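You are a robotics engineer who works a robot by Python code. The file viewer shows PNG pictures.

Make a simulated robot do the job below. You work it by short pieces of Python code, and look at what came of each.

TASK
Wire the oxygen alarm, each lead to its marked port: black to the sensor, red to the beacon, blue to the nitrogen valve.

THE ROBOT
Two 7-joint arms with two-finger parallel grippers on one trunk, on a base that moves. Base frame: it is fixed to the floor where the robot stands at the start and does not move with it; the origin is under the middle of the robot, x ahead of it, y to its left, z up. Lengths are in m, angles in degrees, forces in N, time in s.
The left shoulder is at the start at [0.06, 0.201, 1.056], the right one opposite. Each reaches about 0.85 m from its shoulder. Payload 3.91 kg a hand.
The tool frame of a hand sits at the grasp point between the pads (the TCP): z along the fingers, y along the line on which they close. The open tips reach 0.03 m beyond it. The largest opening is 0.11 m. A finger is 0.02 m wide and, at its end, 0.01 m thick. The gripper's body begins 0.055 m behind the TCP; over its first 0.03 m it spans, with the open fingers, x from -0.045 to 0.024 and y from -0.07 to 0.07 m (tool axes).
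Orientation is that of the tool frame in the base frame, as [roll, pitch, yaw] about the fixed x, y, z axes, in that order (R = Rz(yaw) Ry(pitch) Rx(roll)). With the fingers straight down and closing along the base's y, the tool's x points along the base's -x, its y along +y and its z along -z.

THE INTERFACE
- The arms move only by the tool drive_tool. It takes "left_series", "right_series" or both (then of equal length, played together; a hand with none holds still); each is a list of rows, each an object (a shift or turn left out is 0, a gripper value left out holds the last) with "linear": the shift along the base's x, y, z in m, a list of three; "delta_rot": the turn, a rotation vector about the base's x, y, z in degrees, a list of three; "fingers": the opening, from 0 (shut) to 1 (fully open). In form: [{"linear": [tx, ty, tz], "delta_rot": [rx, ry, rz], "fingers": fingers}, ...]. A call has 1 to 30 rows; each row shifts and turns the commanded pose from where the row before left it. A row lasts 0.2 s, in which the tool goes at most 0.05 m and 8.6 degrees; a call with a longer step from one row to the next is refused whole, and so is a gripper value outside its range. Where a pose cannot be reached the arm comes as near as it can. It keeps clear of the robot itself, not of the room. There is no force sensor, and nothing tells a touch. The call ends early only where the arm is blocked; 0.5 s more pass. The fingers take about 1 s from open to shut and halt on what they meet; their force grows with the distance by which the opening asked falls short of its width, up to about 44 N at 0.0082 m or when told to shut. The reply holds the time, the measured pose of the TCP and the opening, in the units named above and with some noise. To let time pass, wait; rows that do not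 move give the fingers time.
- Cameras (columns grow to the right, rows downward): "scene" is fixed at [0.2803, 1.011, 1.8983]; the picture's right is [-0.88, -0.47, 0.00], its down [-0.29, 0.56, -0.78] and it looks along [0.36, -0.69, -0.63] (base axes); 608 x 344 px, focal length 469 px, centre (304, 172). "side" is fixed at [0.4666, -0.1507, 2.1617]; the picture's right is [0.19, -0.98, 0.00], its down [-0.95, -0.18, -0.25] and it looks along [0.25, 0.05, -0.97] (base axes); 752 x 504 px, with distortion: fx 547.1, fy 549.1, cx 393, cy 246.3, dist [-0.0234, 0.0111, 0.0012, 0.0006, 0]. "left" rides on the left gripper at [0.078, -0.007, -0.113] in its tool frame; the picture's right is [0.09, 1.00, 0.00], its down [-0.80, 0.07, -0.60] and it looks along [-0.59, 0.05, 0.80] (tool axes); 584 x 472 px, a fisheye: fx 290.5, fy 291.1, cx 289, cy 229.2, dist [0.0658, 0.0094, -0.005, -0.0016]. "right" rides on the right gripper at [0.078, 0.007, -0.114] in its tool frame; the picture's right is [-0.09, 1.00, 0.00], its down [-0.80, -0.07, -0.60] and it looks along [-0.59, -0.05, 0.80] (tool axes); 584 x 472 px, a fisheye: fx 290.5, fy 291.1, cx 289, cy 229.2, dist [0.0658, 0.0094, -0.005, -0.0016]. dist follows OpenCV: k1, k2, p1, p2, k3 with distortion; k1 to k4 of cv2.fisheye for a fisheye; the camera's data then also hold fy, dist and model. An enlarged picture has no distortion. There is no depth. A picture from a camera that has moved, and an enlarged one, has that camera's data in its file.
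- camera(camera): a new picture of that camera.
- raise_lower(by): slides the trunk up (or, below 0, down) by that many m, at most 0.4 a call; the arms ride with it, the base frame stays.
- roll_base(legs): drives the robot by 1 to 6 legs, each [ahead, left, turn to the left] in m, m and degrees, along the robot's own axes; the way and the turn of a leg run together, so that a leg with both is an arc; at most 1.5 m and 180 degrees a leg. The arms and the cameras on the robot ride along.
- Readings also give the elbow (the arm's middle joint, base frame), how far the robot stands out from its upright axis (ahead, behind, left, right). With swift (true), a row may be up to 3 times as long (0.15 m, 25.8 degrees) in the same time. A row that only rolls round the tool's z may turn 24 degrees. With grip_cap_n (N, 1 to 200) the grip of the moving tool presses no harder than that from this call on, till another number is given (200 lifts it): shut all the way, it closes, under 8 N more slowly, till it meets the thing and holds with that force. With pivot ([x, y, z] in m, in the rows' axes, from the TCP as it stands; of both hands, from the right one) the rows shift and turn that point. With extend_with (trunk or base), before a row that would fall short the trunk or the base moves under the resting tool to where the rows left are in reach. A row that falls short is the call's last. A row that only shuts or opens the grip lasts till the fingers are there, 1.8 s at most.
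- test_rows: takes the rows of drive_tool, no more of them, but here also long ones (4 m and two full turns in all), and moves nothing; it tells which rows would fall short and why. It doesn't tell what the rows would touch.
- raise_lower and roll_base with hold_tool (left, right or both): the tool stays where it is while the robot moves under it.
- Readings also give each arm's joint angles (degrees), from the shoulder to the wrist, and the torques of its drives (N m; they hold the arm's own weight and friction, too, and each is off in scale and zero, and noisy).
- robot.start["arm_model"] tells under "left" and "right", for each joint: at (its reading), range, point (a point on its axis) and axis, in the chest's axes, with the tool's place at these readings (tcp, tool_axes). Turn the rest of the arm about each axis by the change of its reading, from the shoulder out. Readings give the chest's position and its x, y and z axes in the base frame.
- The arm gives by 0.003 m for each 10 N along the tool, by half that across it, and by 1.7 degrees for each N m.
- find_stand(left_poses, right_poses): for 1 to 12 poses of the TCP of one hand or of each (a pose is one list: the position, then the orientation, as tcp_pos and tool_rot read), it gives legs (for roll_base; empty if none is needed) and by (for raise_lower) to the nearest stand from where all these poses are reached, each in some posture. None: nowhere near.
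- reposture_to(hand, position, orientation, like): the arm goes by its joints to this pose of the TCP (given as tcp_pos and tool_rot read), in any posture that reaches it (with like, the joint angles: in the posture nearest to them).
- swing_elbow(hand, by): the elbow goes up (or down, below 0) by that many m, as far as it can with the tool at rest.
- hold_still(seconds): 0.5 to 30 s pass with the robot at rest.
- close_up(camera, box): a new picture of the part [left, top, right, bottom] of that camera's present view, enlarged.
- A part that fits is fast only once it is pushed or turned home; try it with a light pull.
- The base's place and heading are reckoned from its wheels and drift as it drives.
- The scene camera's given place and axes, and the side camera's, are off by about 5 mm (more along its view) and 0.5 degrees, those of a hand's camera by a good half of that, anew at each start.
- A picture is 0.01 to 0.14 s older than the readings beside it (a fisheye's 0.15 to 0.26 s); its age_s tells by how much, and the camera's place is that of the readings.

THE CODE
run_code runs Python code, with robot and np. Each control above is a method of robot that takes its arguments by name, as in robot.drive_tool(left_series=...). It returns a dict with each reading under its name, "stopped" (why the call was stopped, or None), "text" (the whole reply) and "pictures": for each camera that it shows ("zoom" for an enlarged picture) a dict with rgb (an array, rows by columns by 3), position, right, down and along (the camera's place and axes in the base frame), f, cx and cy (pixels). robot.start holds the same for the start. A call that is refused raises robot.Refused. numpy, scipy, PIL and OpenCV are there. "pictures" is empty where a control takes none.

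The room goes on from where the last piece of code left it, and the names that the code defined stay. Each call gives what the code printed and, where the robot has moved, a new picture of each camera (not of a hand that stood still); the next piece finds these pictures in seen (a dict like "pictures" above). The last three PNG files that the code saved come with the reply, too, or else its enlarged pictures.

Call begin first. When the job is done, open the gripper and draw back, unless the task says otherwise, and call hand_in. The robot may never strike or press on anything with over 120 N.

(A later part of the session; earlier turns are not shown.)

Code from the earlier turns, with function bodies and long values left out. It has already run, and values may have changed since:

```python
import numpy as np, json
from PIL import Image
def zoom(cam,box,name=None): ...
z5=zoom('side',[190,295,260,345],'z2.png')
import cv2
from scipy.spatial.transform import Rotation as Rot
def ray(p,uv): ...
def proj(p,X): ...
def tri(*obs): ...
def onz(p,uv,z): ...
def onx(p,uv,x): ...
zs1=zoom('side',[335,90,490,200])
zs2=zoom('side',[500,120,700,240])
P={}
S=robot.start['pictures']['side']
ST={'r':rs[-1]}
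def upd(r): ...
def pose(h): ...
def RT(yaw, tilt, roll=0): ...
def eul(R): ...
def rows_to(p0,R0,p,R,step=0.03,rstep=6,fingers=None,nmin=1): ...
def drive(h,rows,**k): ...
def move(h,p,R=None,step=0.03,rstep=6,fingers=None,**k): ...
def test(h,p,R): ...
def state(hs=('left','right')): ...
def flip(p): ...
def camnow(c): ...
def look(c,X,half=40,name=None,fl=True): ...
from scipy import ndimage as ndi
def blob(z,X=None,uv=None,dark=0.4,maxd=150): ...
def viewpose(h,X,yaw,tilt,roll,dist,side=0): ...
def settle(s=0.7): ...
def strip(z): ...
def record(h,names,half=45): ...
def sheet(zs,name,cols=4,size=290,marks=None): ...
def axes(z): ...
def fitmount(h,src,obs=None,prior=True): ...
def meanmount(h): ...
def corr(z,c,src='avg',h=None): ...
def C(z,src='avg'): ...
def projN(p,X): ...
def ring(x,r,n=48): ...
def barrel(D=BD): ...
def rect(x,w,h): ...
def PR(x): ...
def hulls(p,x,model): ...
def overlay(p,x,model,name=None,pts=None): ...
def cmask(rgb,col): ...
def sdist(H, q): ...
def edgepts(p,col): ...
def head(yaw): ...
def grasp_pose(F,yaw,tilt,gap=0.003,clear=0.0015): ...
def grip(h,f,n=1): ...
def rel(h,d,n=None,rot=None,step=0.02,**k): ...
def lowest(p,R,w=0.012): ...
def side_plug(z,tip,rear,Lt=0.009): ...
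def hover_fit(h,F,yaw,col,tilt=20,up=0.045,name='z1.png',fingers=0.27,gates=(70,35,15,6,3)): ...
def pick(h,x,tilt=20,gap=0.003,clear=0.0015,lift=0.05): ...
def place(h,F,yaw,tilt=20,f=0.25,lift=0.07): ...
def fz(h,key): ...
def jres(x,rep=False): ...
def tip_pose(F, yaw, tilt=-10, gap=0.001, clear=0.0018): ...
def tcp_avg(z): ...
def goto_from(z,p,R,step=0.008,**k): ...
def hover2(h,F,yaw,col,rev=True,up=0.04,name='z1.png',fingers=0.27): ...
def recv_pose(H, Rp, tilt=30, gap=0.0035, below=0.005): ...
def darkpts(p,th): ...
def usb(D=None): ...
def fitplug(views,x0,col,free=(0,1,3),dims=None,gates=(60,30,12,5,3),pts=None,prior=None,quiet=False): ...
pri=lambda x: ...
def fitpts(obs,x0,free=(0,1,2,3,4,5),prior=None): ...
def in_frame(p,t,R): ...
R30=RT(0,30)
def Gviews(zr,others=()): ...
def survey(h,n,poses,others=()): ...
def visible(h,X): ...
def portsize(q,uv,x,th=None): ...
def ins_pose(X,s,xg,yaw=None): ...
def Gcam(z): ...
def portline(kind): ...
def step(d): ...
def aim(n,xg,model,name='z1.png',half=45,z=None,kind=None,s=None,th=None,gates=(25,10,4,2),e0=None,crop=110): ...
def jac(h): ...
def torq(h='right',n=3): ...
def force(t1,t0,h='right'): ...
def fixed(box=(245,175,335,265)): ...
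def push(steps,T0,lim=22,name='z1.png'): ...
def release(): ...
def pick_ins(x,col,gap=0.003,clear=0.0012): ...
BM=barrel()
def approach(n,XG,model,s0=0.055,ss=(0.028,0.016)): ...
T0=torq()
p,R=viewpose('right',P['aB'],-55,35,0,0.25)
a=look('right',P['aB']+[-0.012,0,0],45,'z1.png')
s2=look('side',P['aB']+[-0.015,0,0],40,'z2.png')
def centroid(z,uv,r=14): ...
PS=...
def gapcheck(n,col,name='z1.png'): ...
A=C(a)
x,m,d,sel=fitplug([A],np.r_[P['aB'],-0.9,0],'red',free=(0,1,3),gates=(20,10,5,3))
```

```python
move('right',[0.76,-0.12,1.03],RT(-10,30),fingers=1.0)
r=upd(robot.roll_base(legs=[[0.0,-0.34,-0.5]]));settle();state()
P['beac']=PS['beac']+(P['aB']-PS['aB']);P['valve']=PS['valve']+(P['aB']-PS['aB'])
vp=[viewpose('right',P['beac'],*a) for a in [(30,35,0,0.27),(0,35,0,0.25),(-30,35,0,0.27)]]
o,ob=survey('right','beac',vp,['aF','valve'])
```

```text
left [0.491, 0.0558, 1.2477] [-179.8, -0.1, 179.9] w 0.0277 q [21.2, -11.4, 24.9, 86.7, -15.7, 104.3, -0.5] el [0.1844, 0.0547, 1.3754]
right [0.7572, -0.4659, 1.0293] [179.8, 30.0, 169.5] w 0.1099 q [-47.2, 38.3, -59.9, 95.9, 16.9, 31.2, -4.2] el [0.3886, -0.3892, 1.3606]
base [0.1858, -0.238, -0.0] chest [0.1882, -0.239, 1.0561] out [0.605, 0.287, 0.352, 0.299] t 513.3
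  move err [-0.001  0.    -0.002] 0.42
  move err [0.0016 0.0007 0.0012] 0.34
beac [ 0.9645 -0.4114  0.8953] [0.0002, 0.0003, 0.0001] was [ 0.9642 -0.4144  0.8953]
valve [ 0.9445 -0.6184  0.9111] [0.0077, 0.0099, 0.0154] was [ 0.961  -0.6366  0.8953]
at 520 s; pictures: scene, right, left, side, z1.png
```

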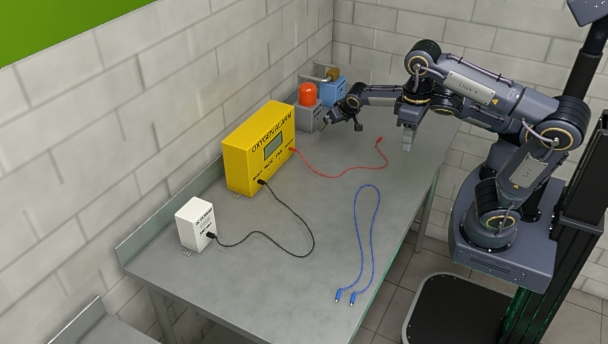

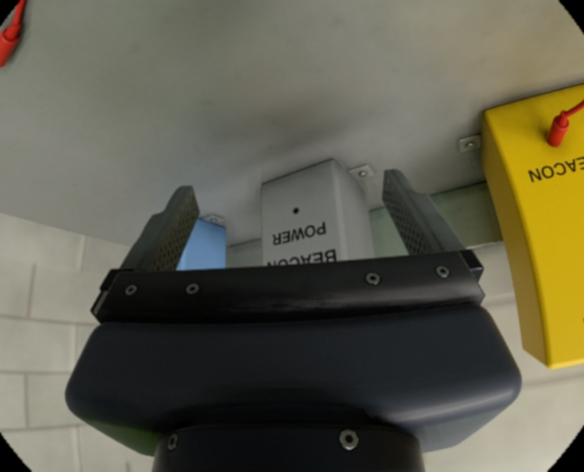

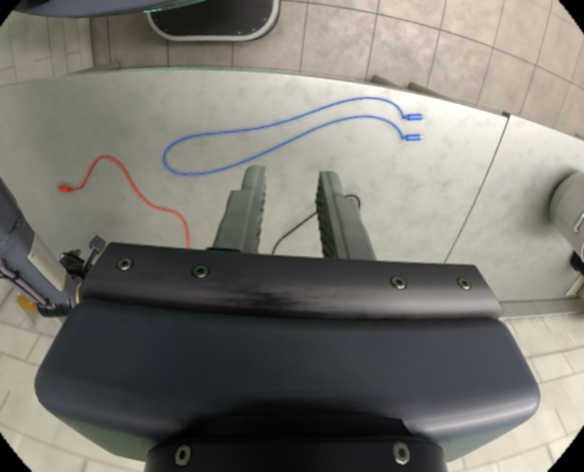

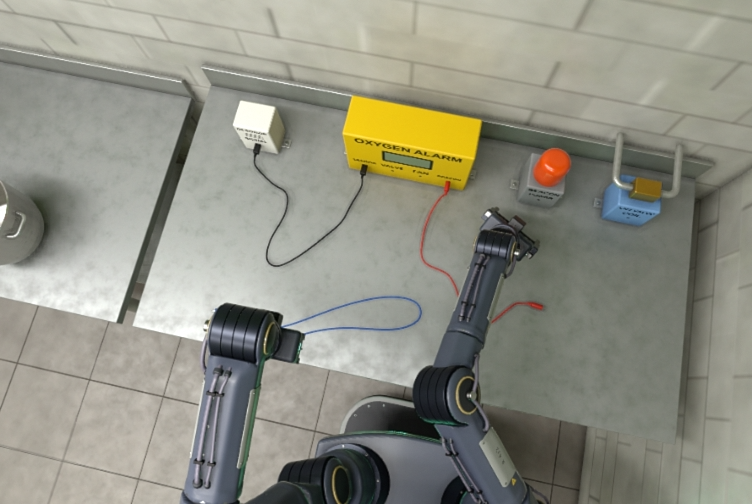

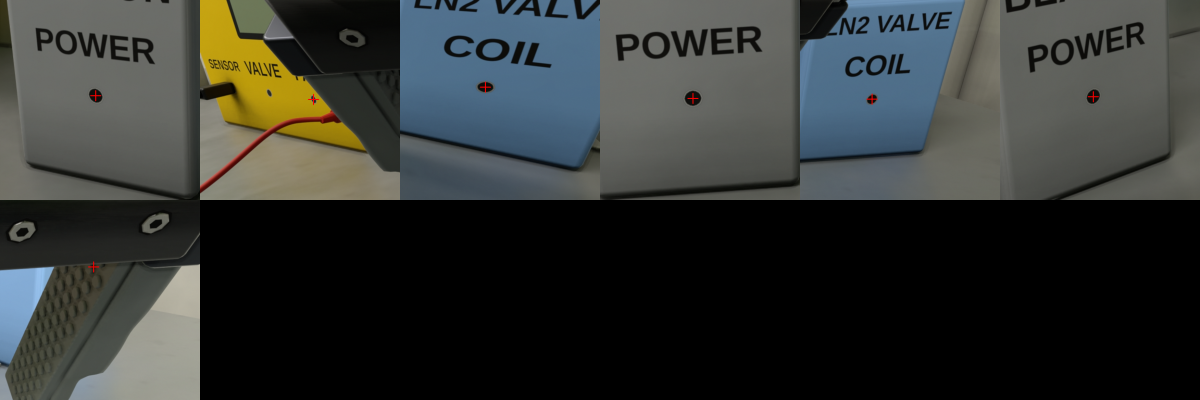

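```python
P['beac']=o['beac']
for n,z,a_,b_,zz in [('beac',zs2,(72,334),(186,355),0.84),('valve',zs2,(388,398),(522,422),0.84),('alarm',zs1,(95,359),(604,458),0.84)]:
    d=onz(z,a_,zz)-onz(z,b_,zz);print(n,np.degrees(np.arctan2(-d[0],d[1])))
OFF=P['beac']-PS['beac'];OFF[2]=0;OFF[0]+=0.003
move('right',[0.78,-0.40,1.02],RT(-40,30),fingers=0.24)
F,yw=side_plug(S,(546,309),(527,303));print(F,yw)
xA=hover_fit('right',F,yw,'red',tilt=30,up=0.035,fingers=0.24);state(['right'])
```

```text
beac -0.13770376351639618
valve 0.17693155268744687
alarm -0.7525360070483005
[ 0.7097 -0.4621  0.8553] -96.88969813030167
  move err [-0.0014 -0.0019 -0.0031] 0.42
  move err [-0.0012  0.0021  0.0026] 0.22
fit [  0.7115  -0.4641   0.8553 -97.2069   0.    ] n 170 rms px 0.78 {}
right [0.716, -0.4229, 0.9147] [179.9, 29.8, 83.1] w 0.0265 q [-53.0, 86.4, -84.4, 80.9, 37.1, 69.0, 81.4] el [0.4507, -0.1966, 1.1709]
base [0.1858, -0.238, -0.0] chest [0.1894, -0.2376, 1.0575] out [0.593, 0.287, 0.353, 0.297] t 526.2
at 526 s; pictures: scene, right, side, z1.png
```

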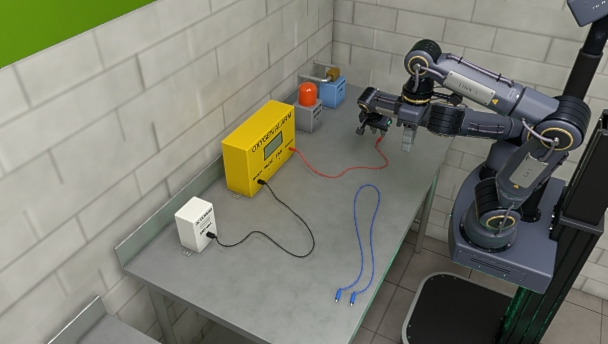

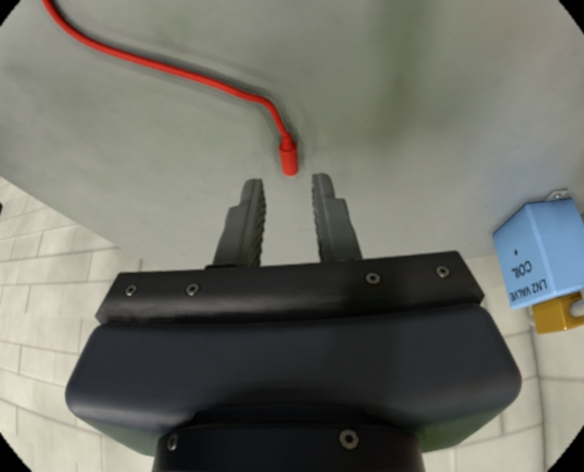

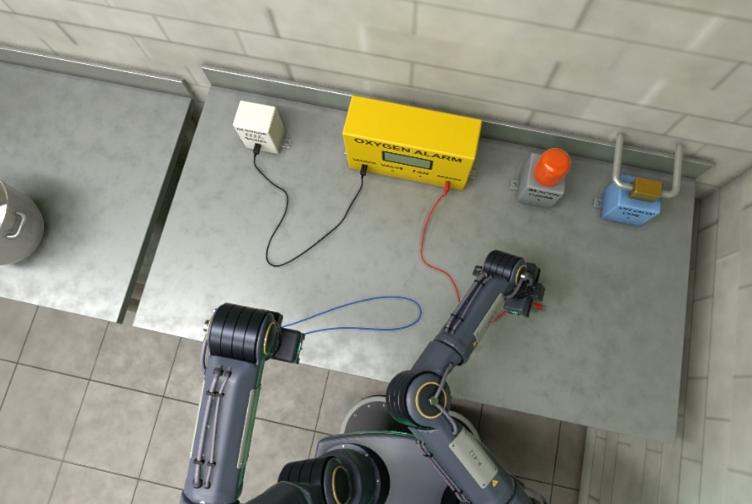

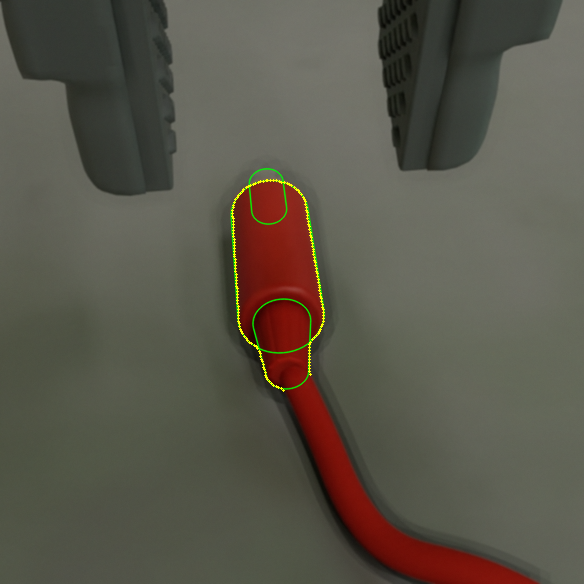

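```python
xa,xb,g2=pick_ins(xA,'red',gap=0.005);state(['right'])
```

```text
move err [ 0.0021 -0.0019  0.0005] 0.14
fit [  0.711   -0.4642   0.8553 -97.1946   0.    ] n 223 rms px 0.93 {}
fit [ 0.0272  0.0003 -0.0265  0.1873  0.    ] n 204 rms px 1.32 {}
width 0.0106
fit [ 0.0306  0.     -0.0285  0.5248 -1.6346] n 134 rms px 1.0 {}
right [0.7152, -0.4351, 0.9321] [-179.8, 30.1, 82.8] w 0.0106 q [-52.4, 84.8, -85.9, 81.1, 36.1, 69.9, 79.8] el [0.4532, -0.2002, 1.1772]
base [0.1858, -0.238, -0.0] chest [0.1894, -0.2382, 1.0576] out [0.593, 0.287, 0.353, 0.297] t 532.2
at 532 s; pictures: scene, right, side, z1.png
```

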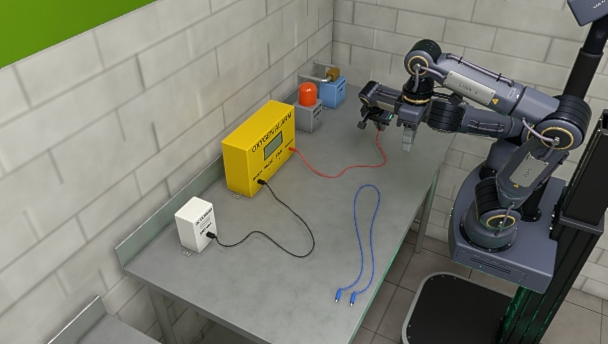

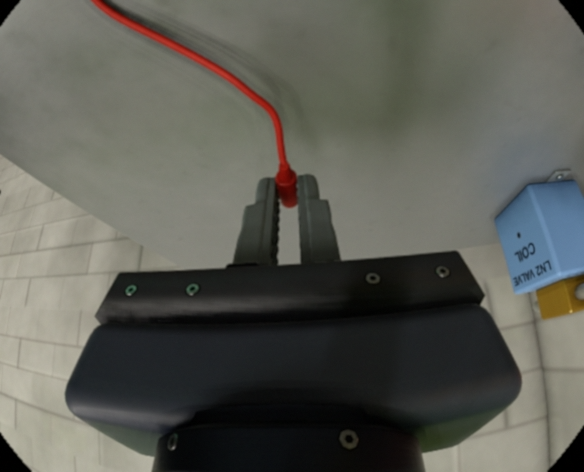

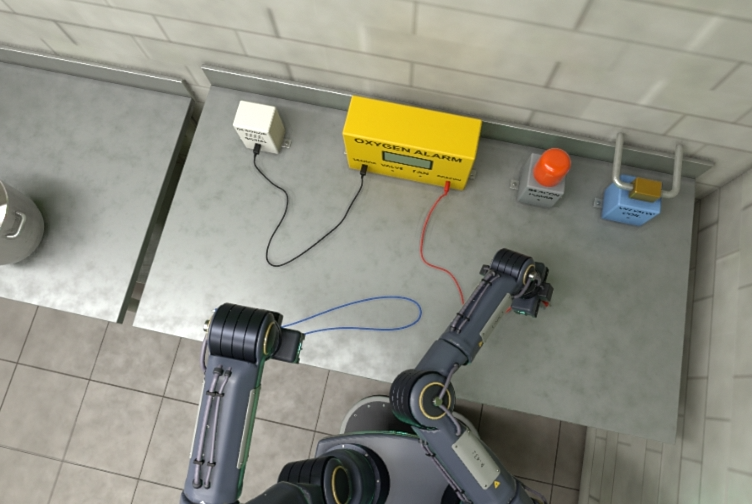

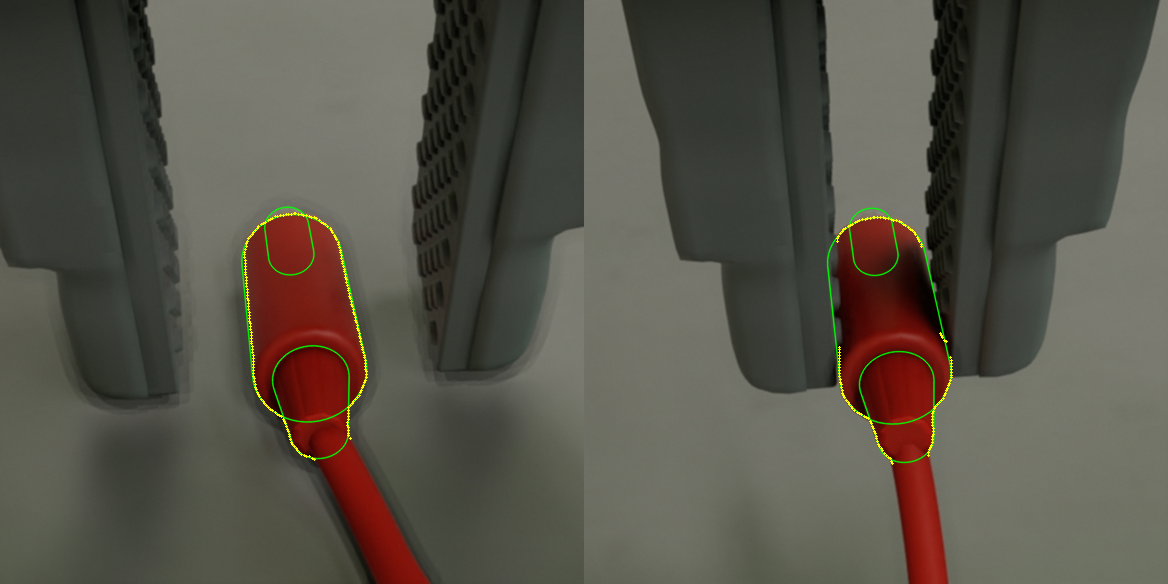

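```python
def sideview(col,x0,name='z1.png',park=True):
    by=ST['r']['robot x, y, heading'][1]
    Hc=np.array([0.72,by-0.02,1.06]);Rq=Rot.from_euler('ZX',[20,25],degrees=True).as_matrix()
    pr=Hc-Rq@x0[:3];Rr=Rq@R30
    Rl=RT(20,-10,-65);pl=Hc-Rl@np.array([0.0104,0,0.0265])+0.022*Rq[:,0]+0.065*Rq[:,1]
    print(test('right',pr,Rr),test('left',pl,Rl))
    move('right',pr,Rr,step=0.02,rstep=5);move('left',pl+0.06*Rq[:,1]+[0,0,0.03],Rl);move('left',pl,Rl,step=0.015);settle()
    zr=fixed((235,140,345,250));zl=look('left',Hc-0.012*Rq[:,0],50)
    GR,GL=Gviews(zr,[zl]);GR=Gcam(zr)
    x,m,d,sel=fitplug([GR,GL],x0,col,free=(0,1,2,3,4),gates=(25,12,5,3),prior=lambda x:[x[3]*3])
    Image.fromarray(np.hstack([overlay(GR,x,m,pts=sel[0]),overlay(GL,x,m,pts=sel[1])])).save(name)
    if park:
        rel('left',0.08*Rq[:,1]+[0,0,0.05]);move('left',[0.49,by+0.30,1.25],RT(0,0))
    return x,GR,GL
xs,GR,GL=sideview('red',np.r_[0.028,0,-0.027,0,0])
```

```text
every row is in reach every row is in reach
fit [ 0.0274  0.0002 -0.0268  0.0234 -0.6078] n 331 rms px 0.99 {}
  move err [-0.0017 -0.0013 -0.0009] 0.67
at 547 s; pictures: scene, right, left, side, z1.png
```

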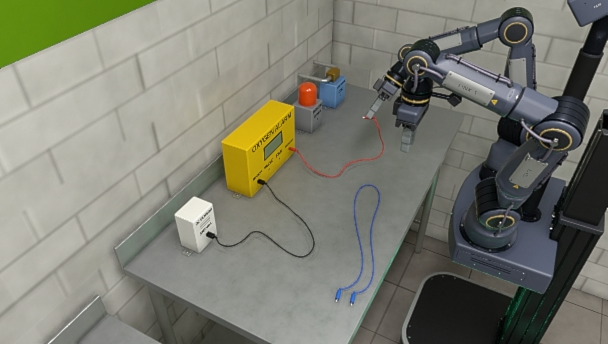

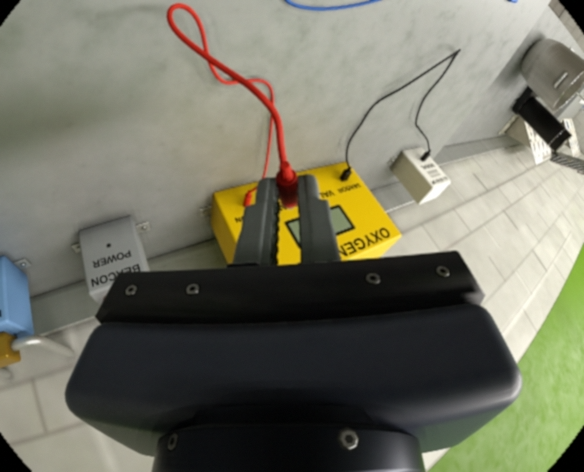

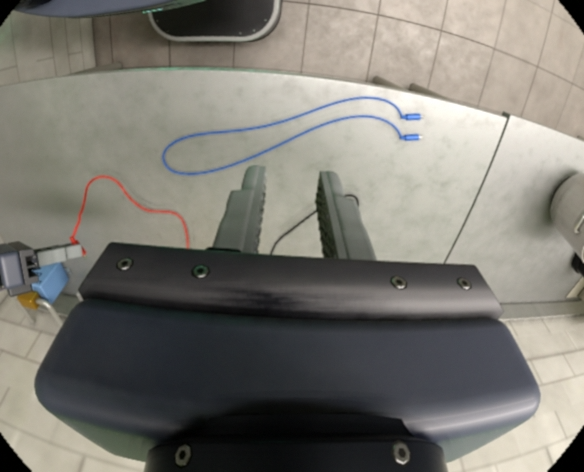

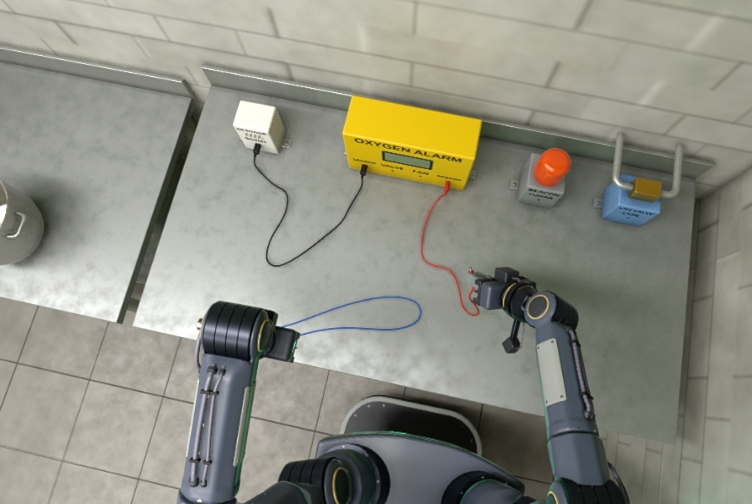

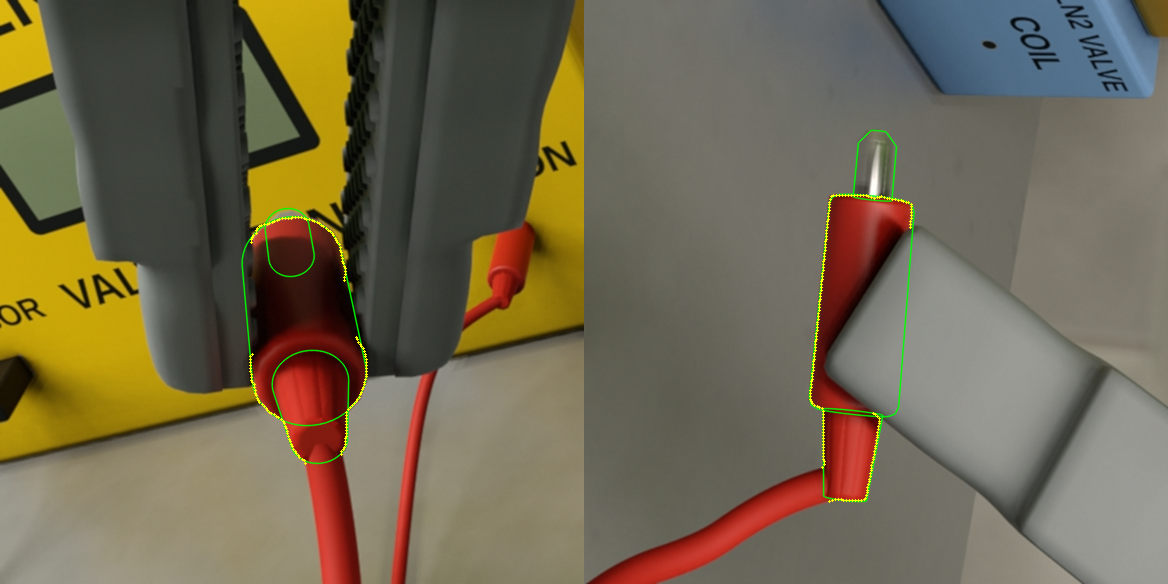

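```python
XG=np.r_[xs[:3],0,xs[4],0];PYAW=-0.7
move('right',[0.80,-0.38,0.98],RT(0,30),step=0.02)
e,z=approach('beac',XG,BM);state(['right'])
```

```text
every row is in reach
  move err [-0.0007  0.001   0.0023] 0.2
by readings [54.7987  0.8473  1.6074]  plug angles [-0.6045 -0.1012 -0.0778]
by picture: y,z mm [0.6586 1.6582] n 73 rms 0.51
by readings [29.4482  0.0657 -0.3148]  plug angles [-0.6356 -0.1066 -0.0679]
by picture: y,z mm [-0.8071 -0.339 ] n 113 rms 0.46
by readings [15.6298  0.7078 -0.0545]  plug angles [-0.6207 -0.1123 -0.0608]
by picture: y,z mm [ 0.0151 -0.4595] n 78 rms 0.48
right [0.922, -0.4116, 0.923] [-179.9, 29.5, 179.5] w 0.0106 q [-25.1, 69.3, -51.2, 55.6, 36.5, 39.8, -14.4] el [0.5333, -0.3584, 1.2152]
base [0.1858, -0.238, -0.0] chest [0.1904, -0.2381, 1.0554] out [0.759, 0.287, 0.361, 0.294] t 556.5
at 557 s; pictures: scene, right, side, z1.png, z2.png, z3.png
```

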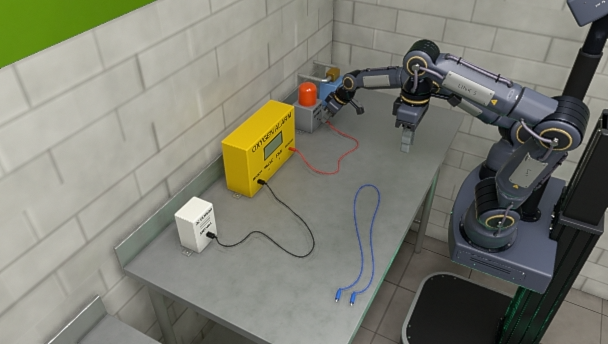

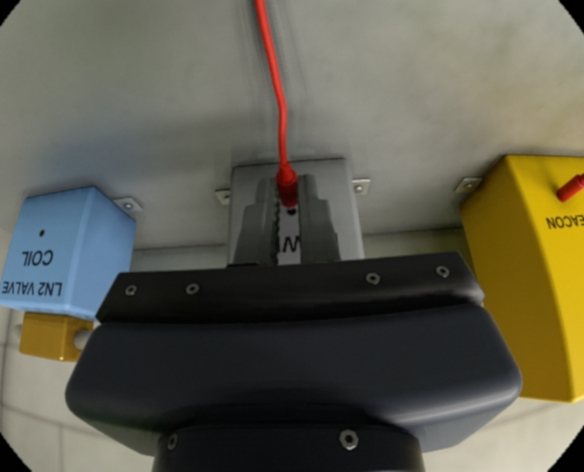

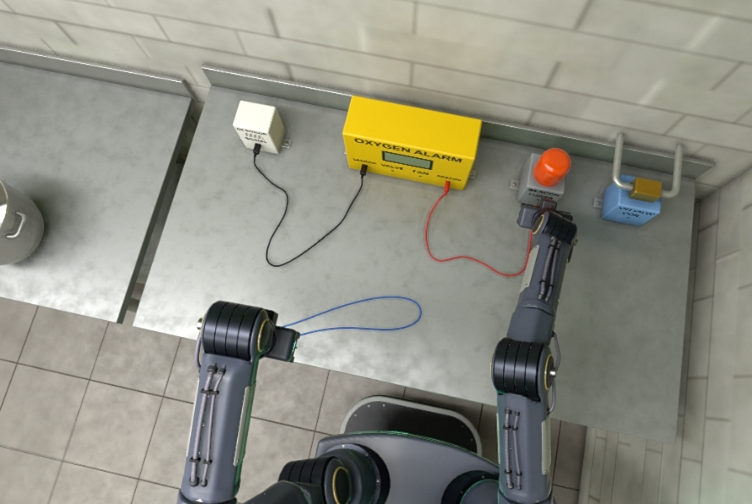

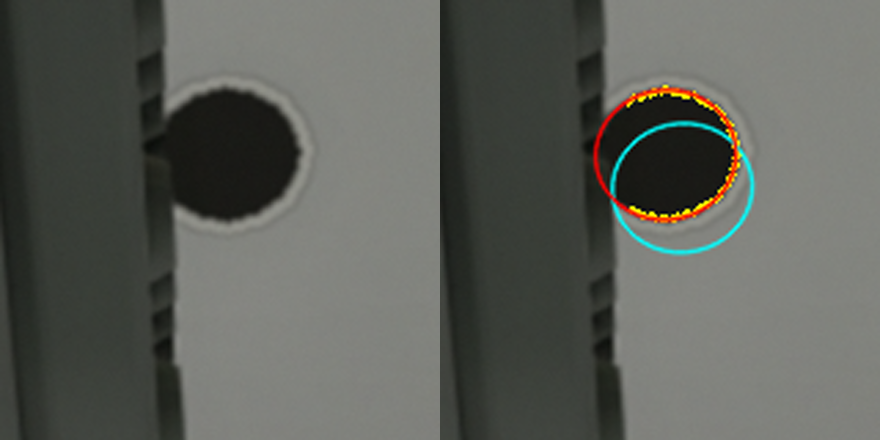

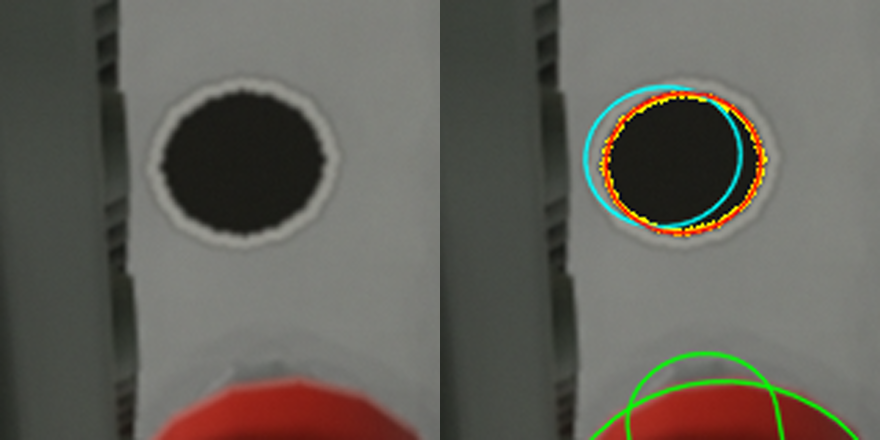

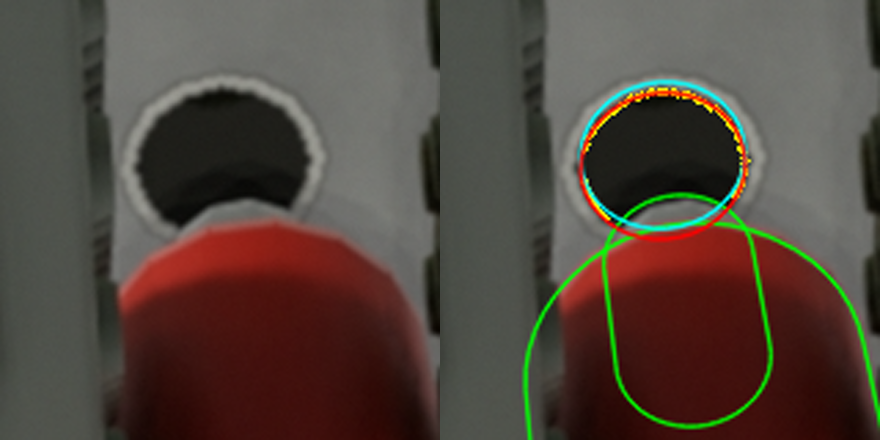

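```python
step([0.001,0.0001,-0.0002]);T0=torq()
zs=push([0.005,0.003,0.003,0.003,0.003,0.002,0.002,0.002,0.002,0.002],T0,lim=19)
```

```text
0.005 force [-0.6 -0.1  0.7] [ 0.9281 -0.4104  0.9236] [-179.9, 29.5, 179.5] 0.0106
0.008 force [ 0.5 -0.8  0.6] [ 0.9309 -0.4101  0.9225] [-179.9, 29.3, 178.8] 0.0106
0.011 force [ 4.4 -0.6  0.6] [ 0.9326 -0.4108  0.9223] [-179.9, 29.0, 178.9] 0.0106
0.014 force [ 6.3 -0.2 -0.3] [ 0.9345 -0.4107  0.9213] [-179.9, 28.9, 179.0] 0.0106
0.017 force [ 8.5  0.  -0.5] [ 0.9385 -0.4112  0.923 ] [-179.9, 28.6, 179.0] 0.0106
0.019 force [ 8.6 -0.   0.4] [ 0.9393 -0.4125  0.9209] [-179.9, 28.6, 179.0] 0.0106
0.021 force [12.5 -1.4 -0.1] [ 0.9394 -0.4126  0.921 ] [180.0, 28.3, 178.9] 0.0106
0.023 force [16.7 -0.2 -0.5] [ 0.9395 -0.4125  0.9211] [-179.9, 28.1, 178.9] 0.0106
0.025 force [21.9 -0.3 -0.8] [ 0.9397 -0.4125  0.9212] [-180.0, 27.9, 178.9] 0.0106
at 573 s; pictures: scene, right, side, z1.png
```

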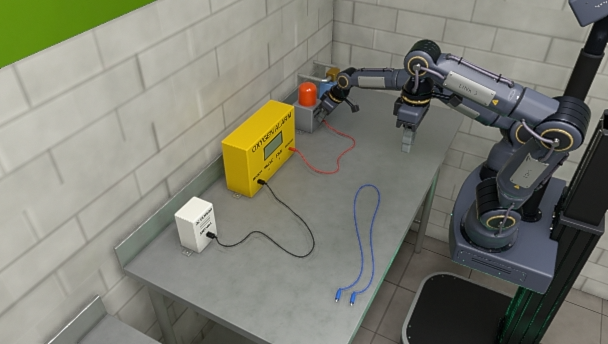

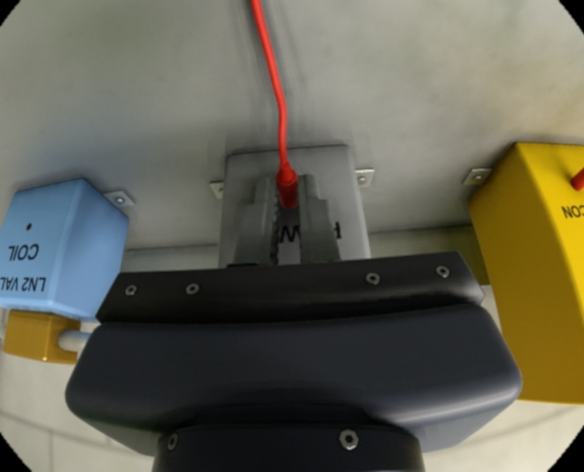

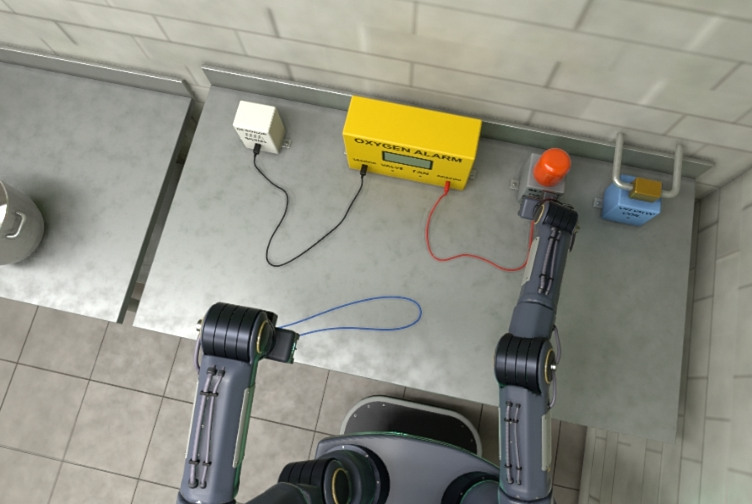

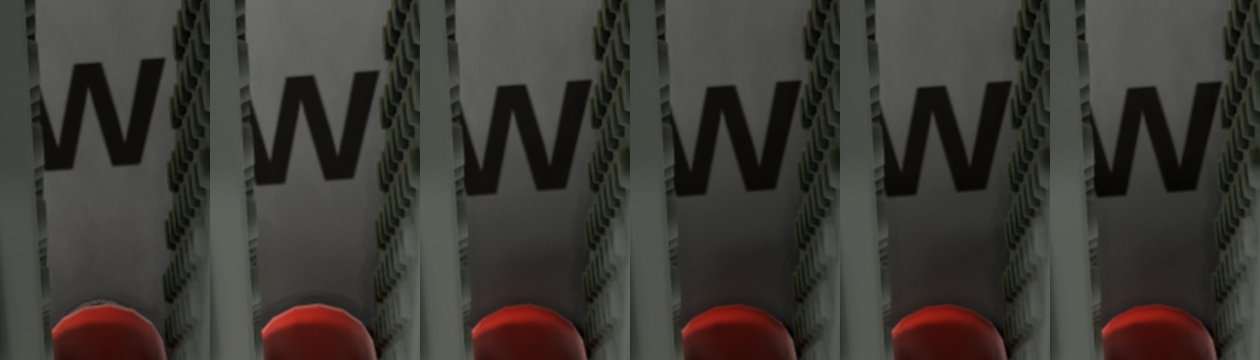

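```python
zs=push([-0.005,-0.004,-0.002,0.004,0.004,-0.0055],T0,lim=40,name='z3.png')
release();move('right',[0.80,-0.27,1.05],RT(0,30));settle()
Image.fromarray(gapcheck('beac','red')).save('z1.png');s2=look('scene',PS['beac']+[-0.015,0,0],40,'z2.png')
```

```text
-0.005 force [12.9 -1.6 -0.1] [ 0.9394 -0.4126  0.9209] [179.9, 28.4, 178.9] 0.0106
-0.009 force [ 1.5 -1.5  1.1] [ 0.9391 -0.4126  0.9205] [-180.0, 29.1, 178.9] 0.0106
-0.011 force [-4.2 -2.   2.2] [ 0.9388 -0.4112  0.9222] [180.0, 29.4, 179.0] 0.0106
-0.007 force [ 6.7 -1.6  0.4] [ 0.9392 -0.4112  0.9226] [180.0, 28.9, 179.1] 0.0106
-0.003 force [15.  -2.7 -0.2] [ 0.9398 -0.4115  0.9231] [179.9, 28.2, 178.9] 0.0106
-0.0085 force [ 3.2 -1.1  0.8] [ 0.9395 -0.4114  0.9227] [-180.0, 29.0, 178.9] 0.0106
  move err [-0.002   0.0018  0.001 ] 0.28
fit [ 0.9779 -0.4172  0.8855 -1.0478  0.    ] n 117 rms px 0.4 {}
beac face minus port, mm [0.2952 0.0518 0.    ]
at 588 s; pictures: scene, right, side, z3.png, z1.png, z2.png
```

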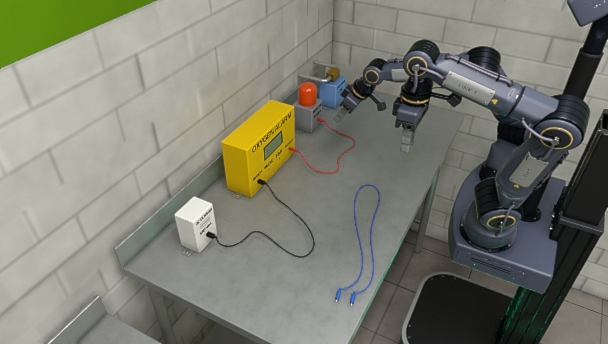

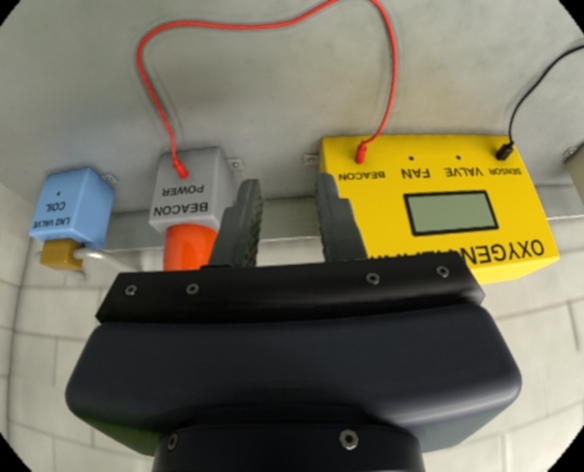

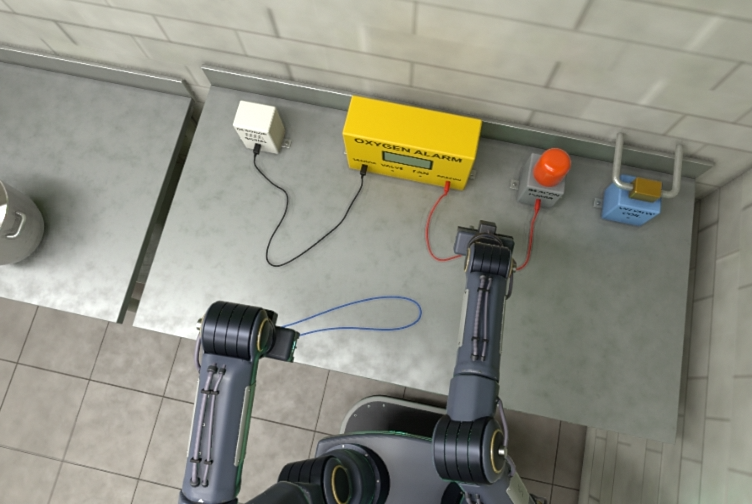

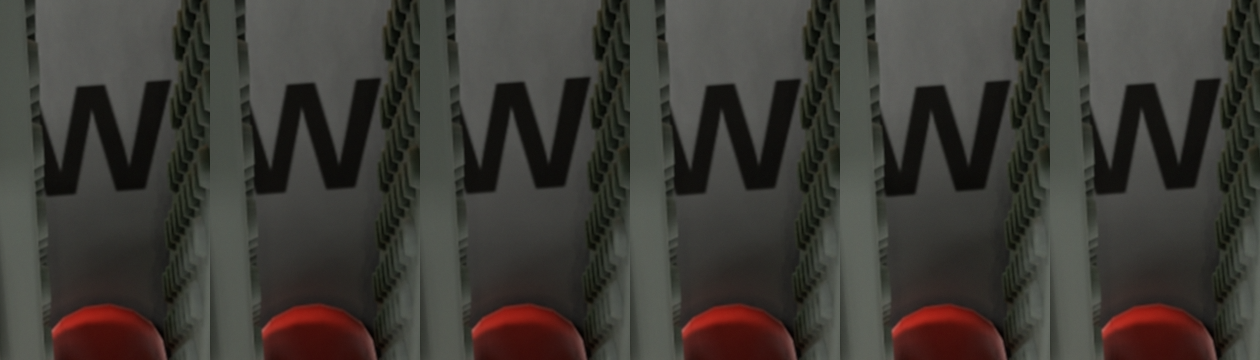

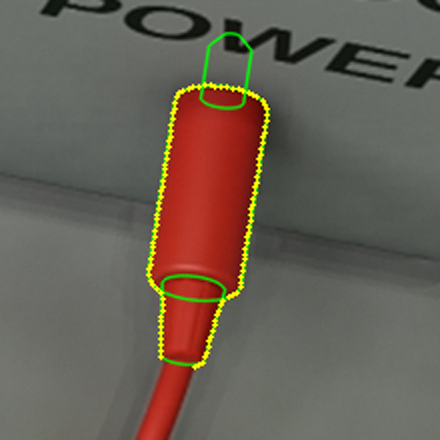

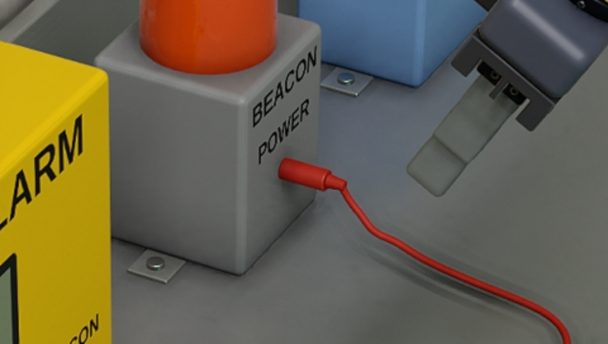

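```python
move('right',[0.66,-0.36,1.12],RT(20,25))
move('left',[0.49,-0.238+0.38,1.25],RT(0,0))
r=upd(robot.roll_base(legs=[[0.0,0.36,0]]));settle();state()
OFF=np.array([-0.008,0.0,0])
F,yw=side_plug(z5,(238,160),(431,157));print(F,yw)
p,R=grasp_pose(F,yw,30);print(test('right',p+[0,0,0.06],R))
```

```text
move err [ 0.     -0.0019 -0.0015] 0.3
left [0.4917, 0.4977, 1.2491] [179.8, 0.1, -179.8] w 0.0277 q [26.5, -9.4, 14.5, 79.8, -17.9, 104.2, -17.0] el [0.2012, 0.4075, 1.378]
right [0.6643, -0.0038, 1.1196] [-179.9, 24.9, -159.9] w 0.0305 q [-77.9, 26.6, -74.0, 99.8, 14.6, 50.6, -20.8] el [0.2792, -0.0526, 1.3907]
base [0.1869, 0.1148, 0.0] chest [0.1916, 0.1165, 1.0561] out [0.502, 0.287, 0.44, 0.287] t 594.1
[0.5544 0.3046 0.8553] 101.8813432685721
every row is in reach
at 594 s; pictures: scene, right, left, side
```

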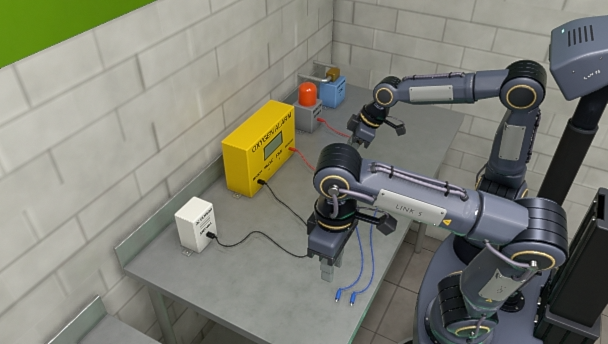

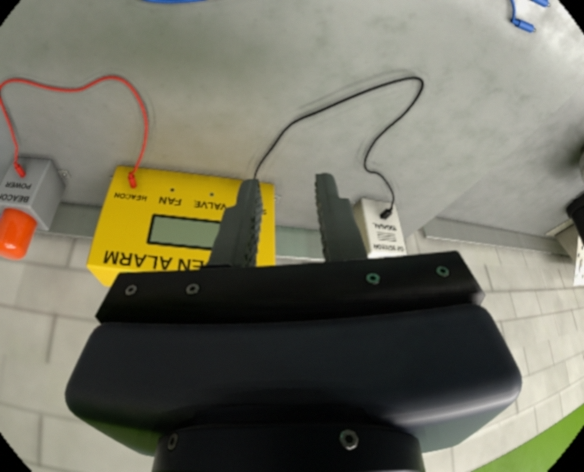

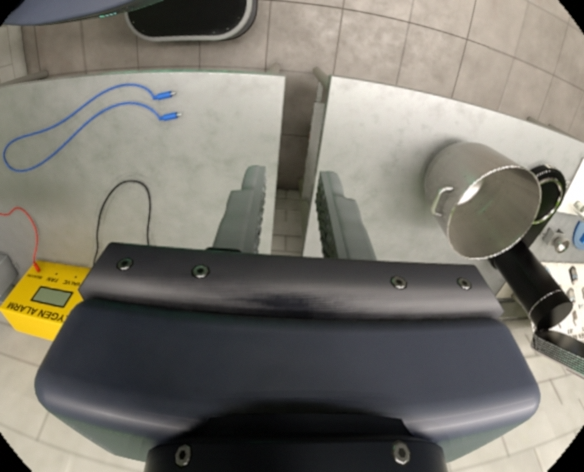

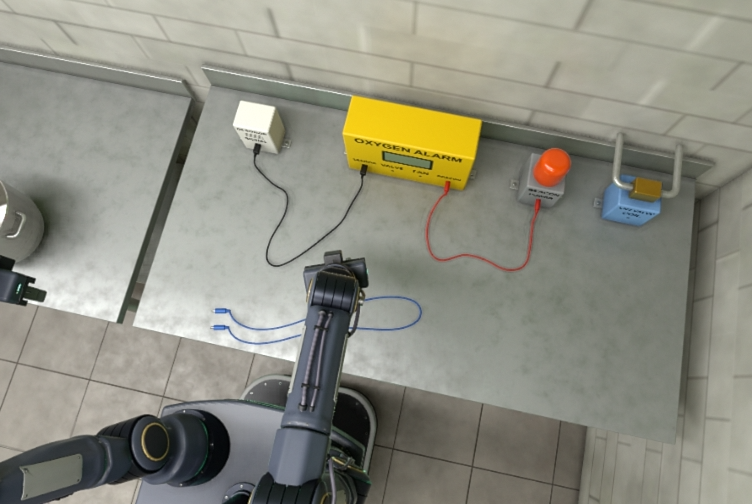

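```python
move('right',[0.58,0.20,1.02],RT(80,30),fingers=0.24)
xb1=hover_fit('right',F,yw,'blue',tilt=30,up=0.035,fingers=0.24);state(['right'])
```

```text
move err [ 0.0015 -0.0022 -0.0009] 0.32
  move err [-0.0016  0.0018  0.0018] 0.31
  move err [ 0.002  -0.0015 -0.001 ] 0.13
fit [  0.5522   0.3004   0.8553 101.1337   0.    ] n 174 rms px 1.84 {}
right [0.5609, 0.2645, 0.918] [-179.9, 29.9, -78.2] w 0.0264 q [-48.0, 50.3, -14.8, 100.5, 40.5, 35.8, -96.8] el [0.4252, 0.0199, 1.3257]
base [0.1869, 0.1148, 0.0] chest [0.1919, 0.117, 1.0564] out [0.44, 0.287, 0.44, 0.298] t 599.9
at 600 s; pictures: scene, right, side, z1.png
```

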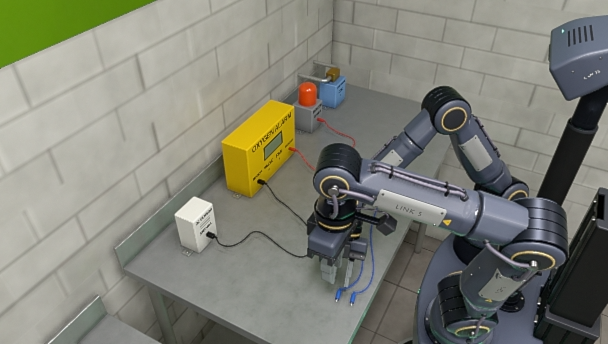

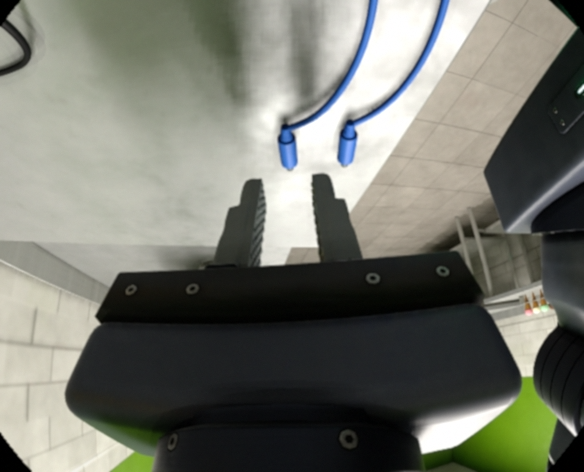

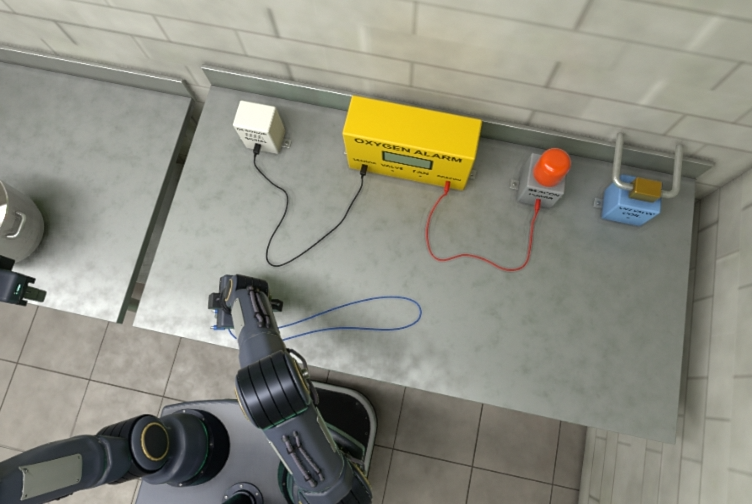

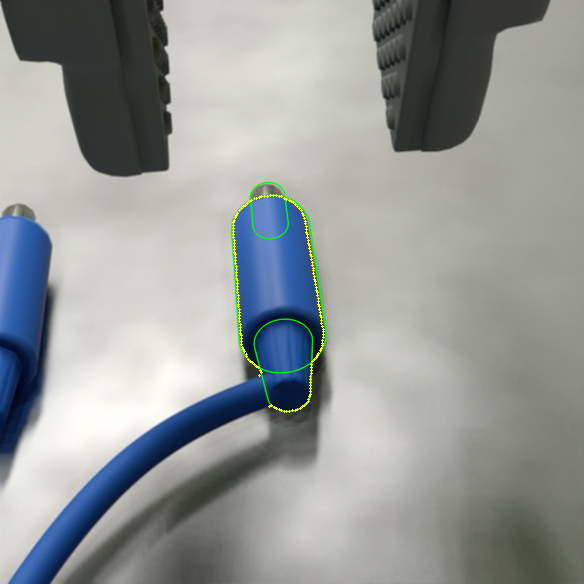

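```python
def cmask(rgb,col):
    a=ndi.gaussian_filter(rgb.astype(float),(1,1,0))
    if col=='red': return (a[...,0]-a[...,1:].max(2))/(a.sum(2)/3+15)>0.45
    if col=='blue': return (a[...,2]-a[...,0])/(a.sum(2)/3+15)>0.27
    return a.max(2)<50
xa,xb,g2=pick_ins(xb1,'blue',gap=0.005)
move('right',[0.62,0.2,1.03],RT(60,30),step=0.02)
xs,GR,GL=sideview('blue',np.r_[xa[0],0,xa[2],0,0],'z2.png')
```

```text
fit [  0.5514   0.3007   0.8553 101.6853   0.    ] n 207 rms px 1.34 {}
fit [ 0.0278 -0.     -0.0254 -0.1283  0.    ] n 199 rms px 1.4 {}
width 0.0099
fit [ 0.0285 -0.     -0.0253 -0.3231 -0.2862] n 152 rms px 1.15 {}
  move err [ 0.0015  0.0013 -0.0005] 0.28
every row is in reach every row is in reach
  move err [-0.003  -0.0022  0.0022] 0.51
  move err [-0.0012  0.0009  0.0034] 0.33
  move err [-0.0003  0.0003 -0.0027] 0.29
fit [ 0.0269 -0.0003 -0.0243 -1.0012 -0.0446] n 277 rms px 1.31 {}
  move err [-0.0002  0.0024  0.0019] 0.42
at 620 s; pictures: scene, right, left, side, z1.png, z2.png
```

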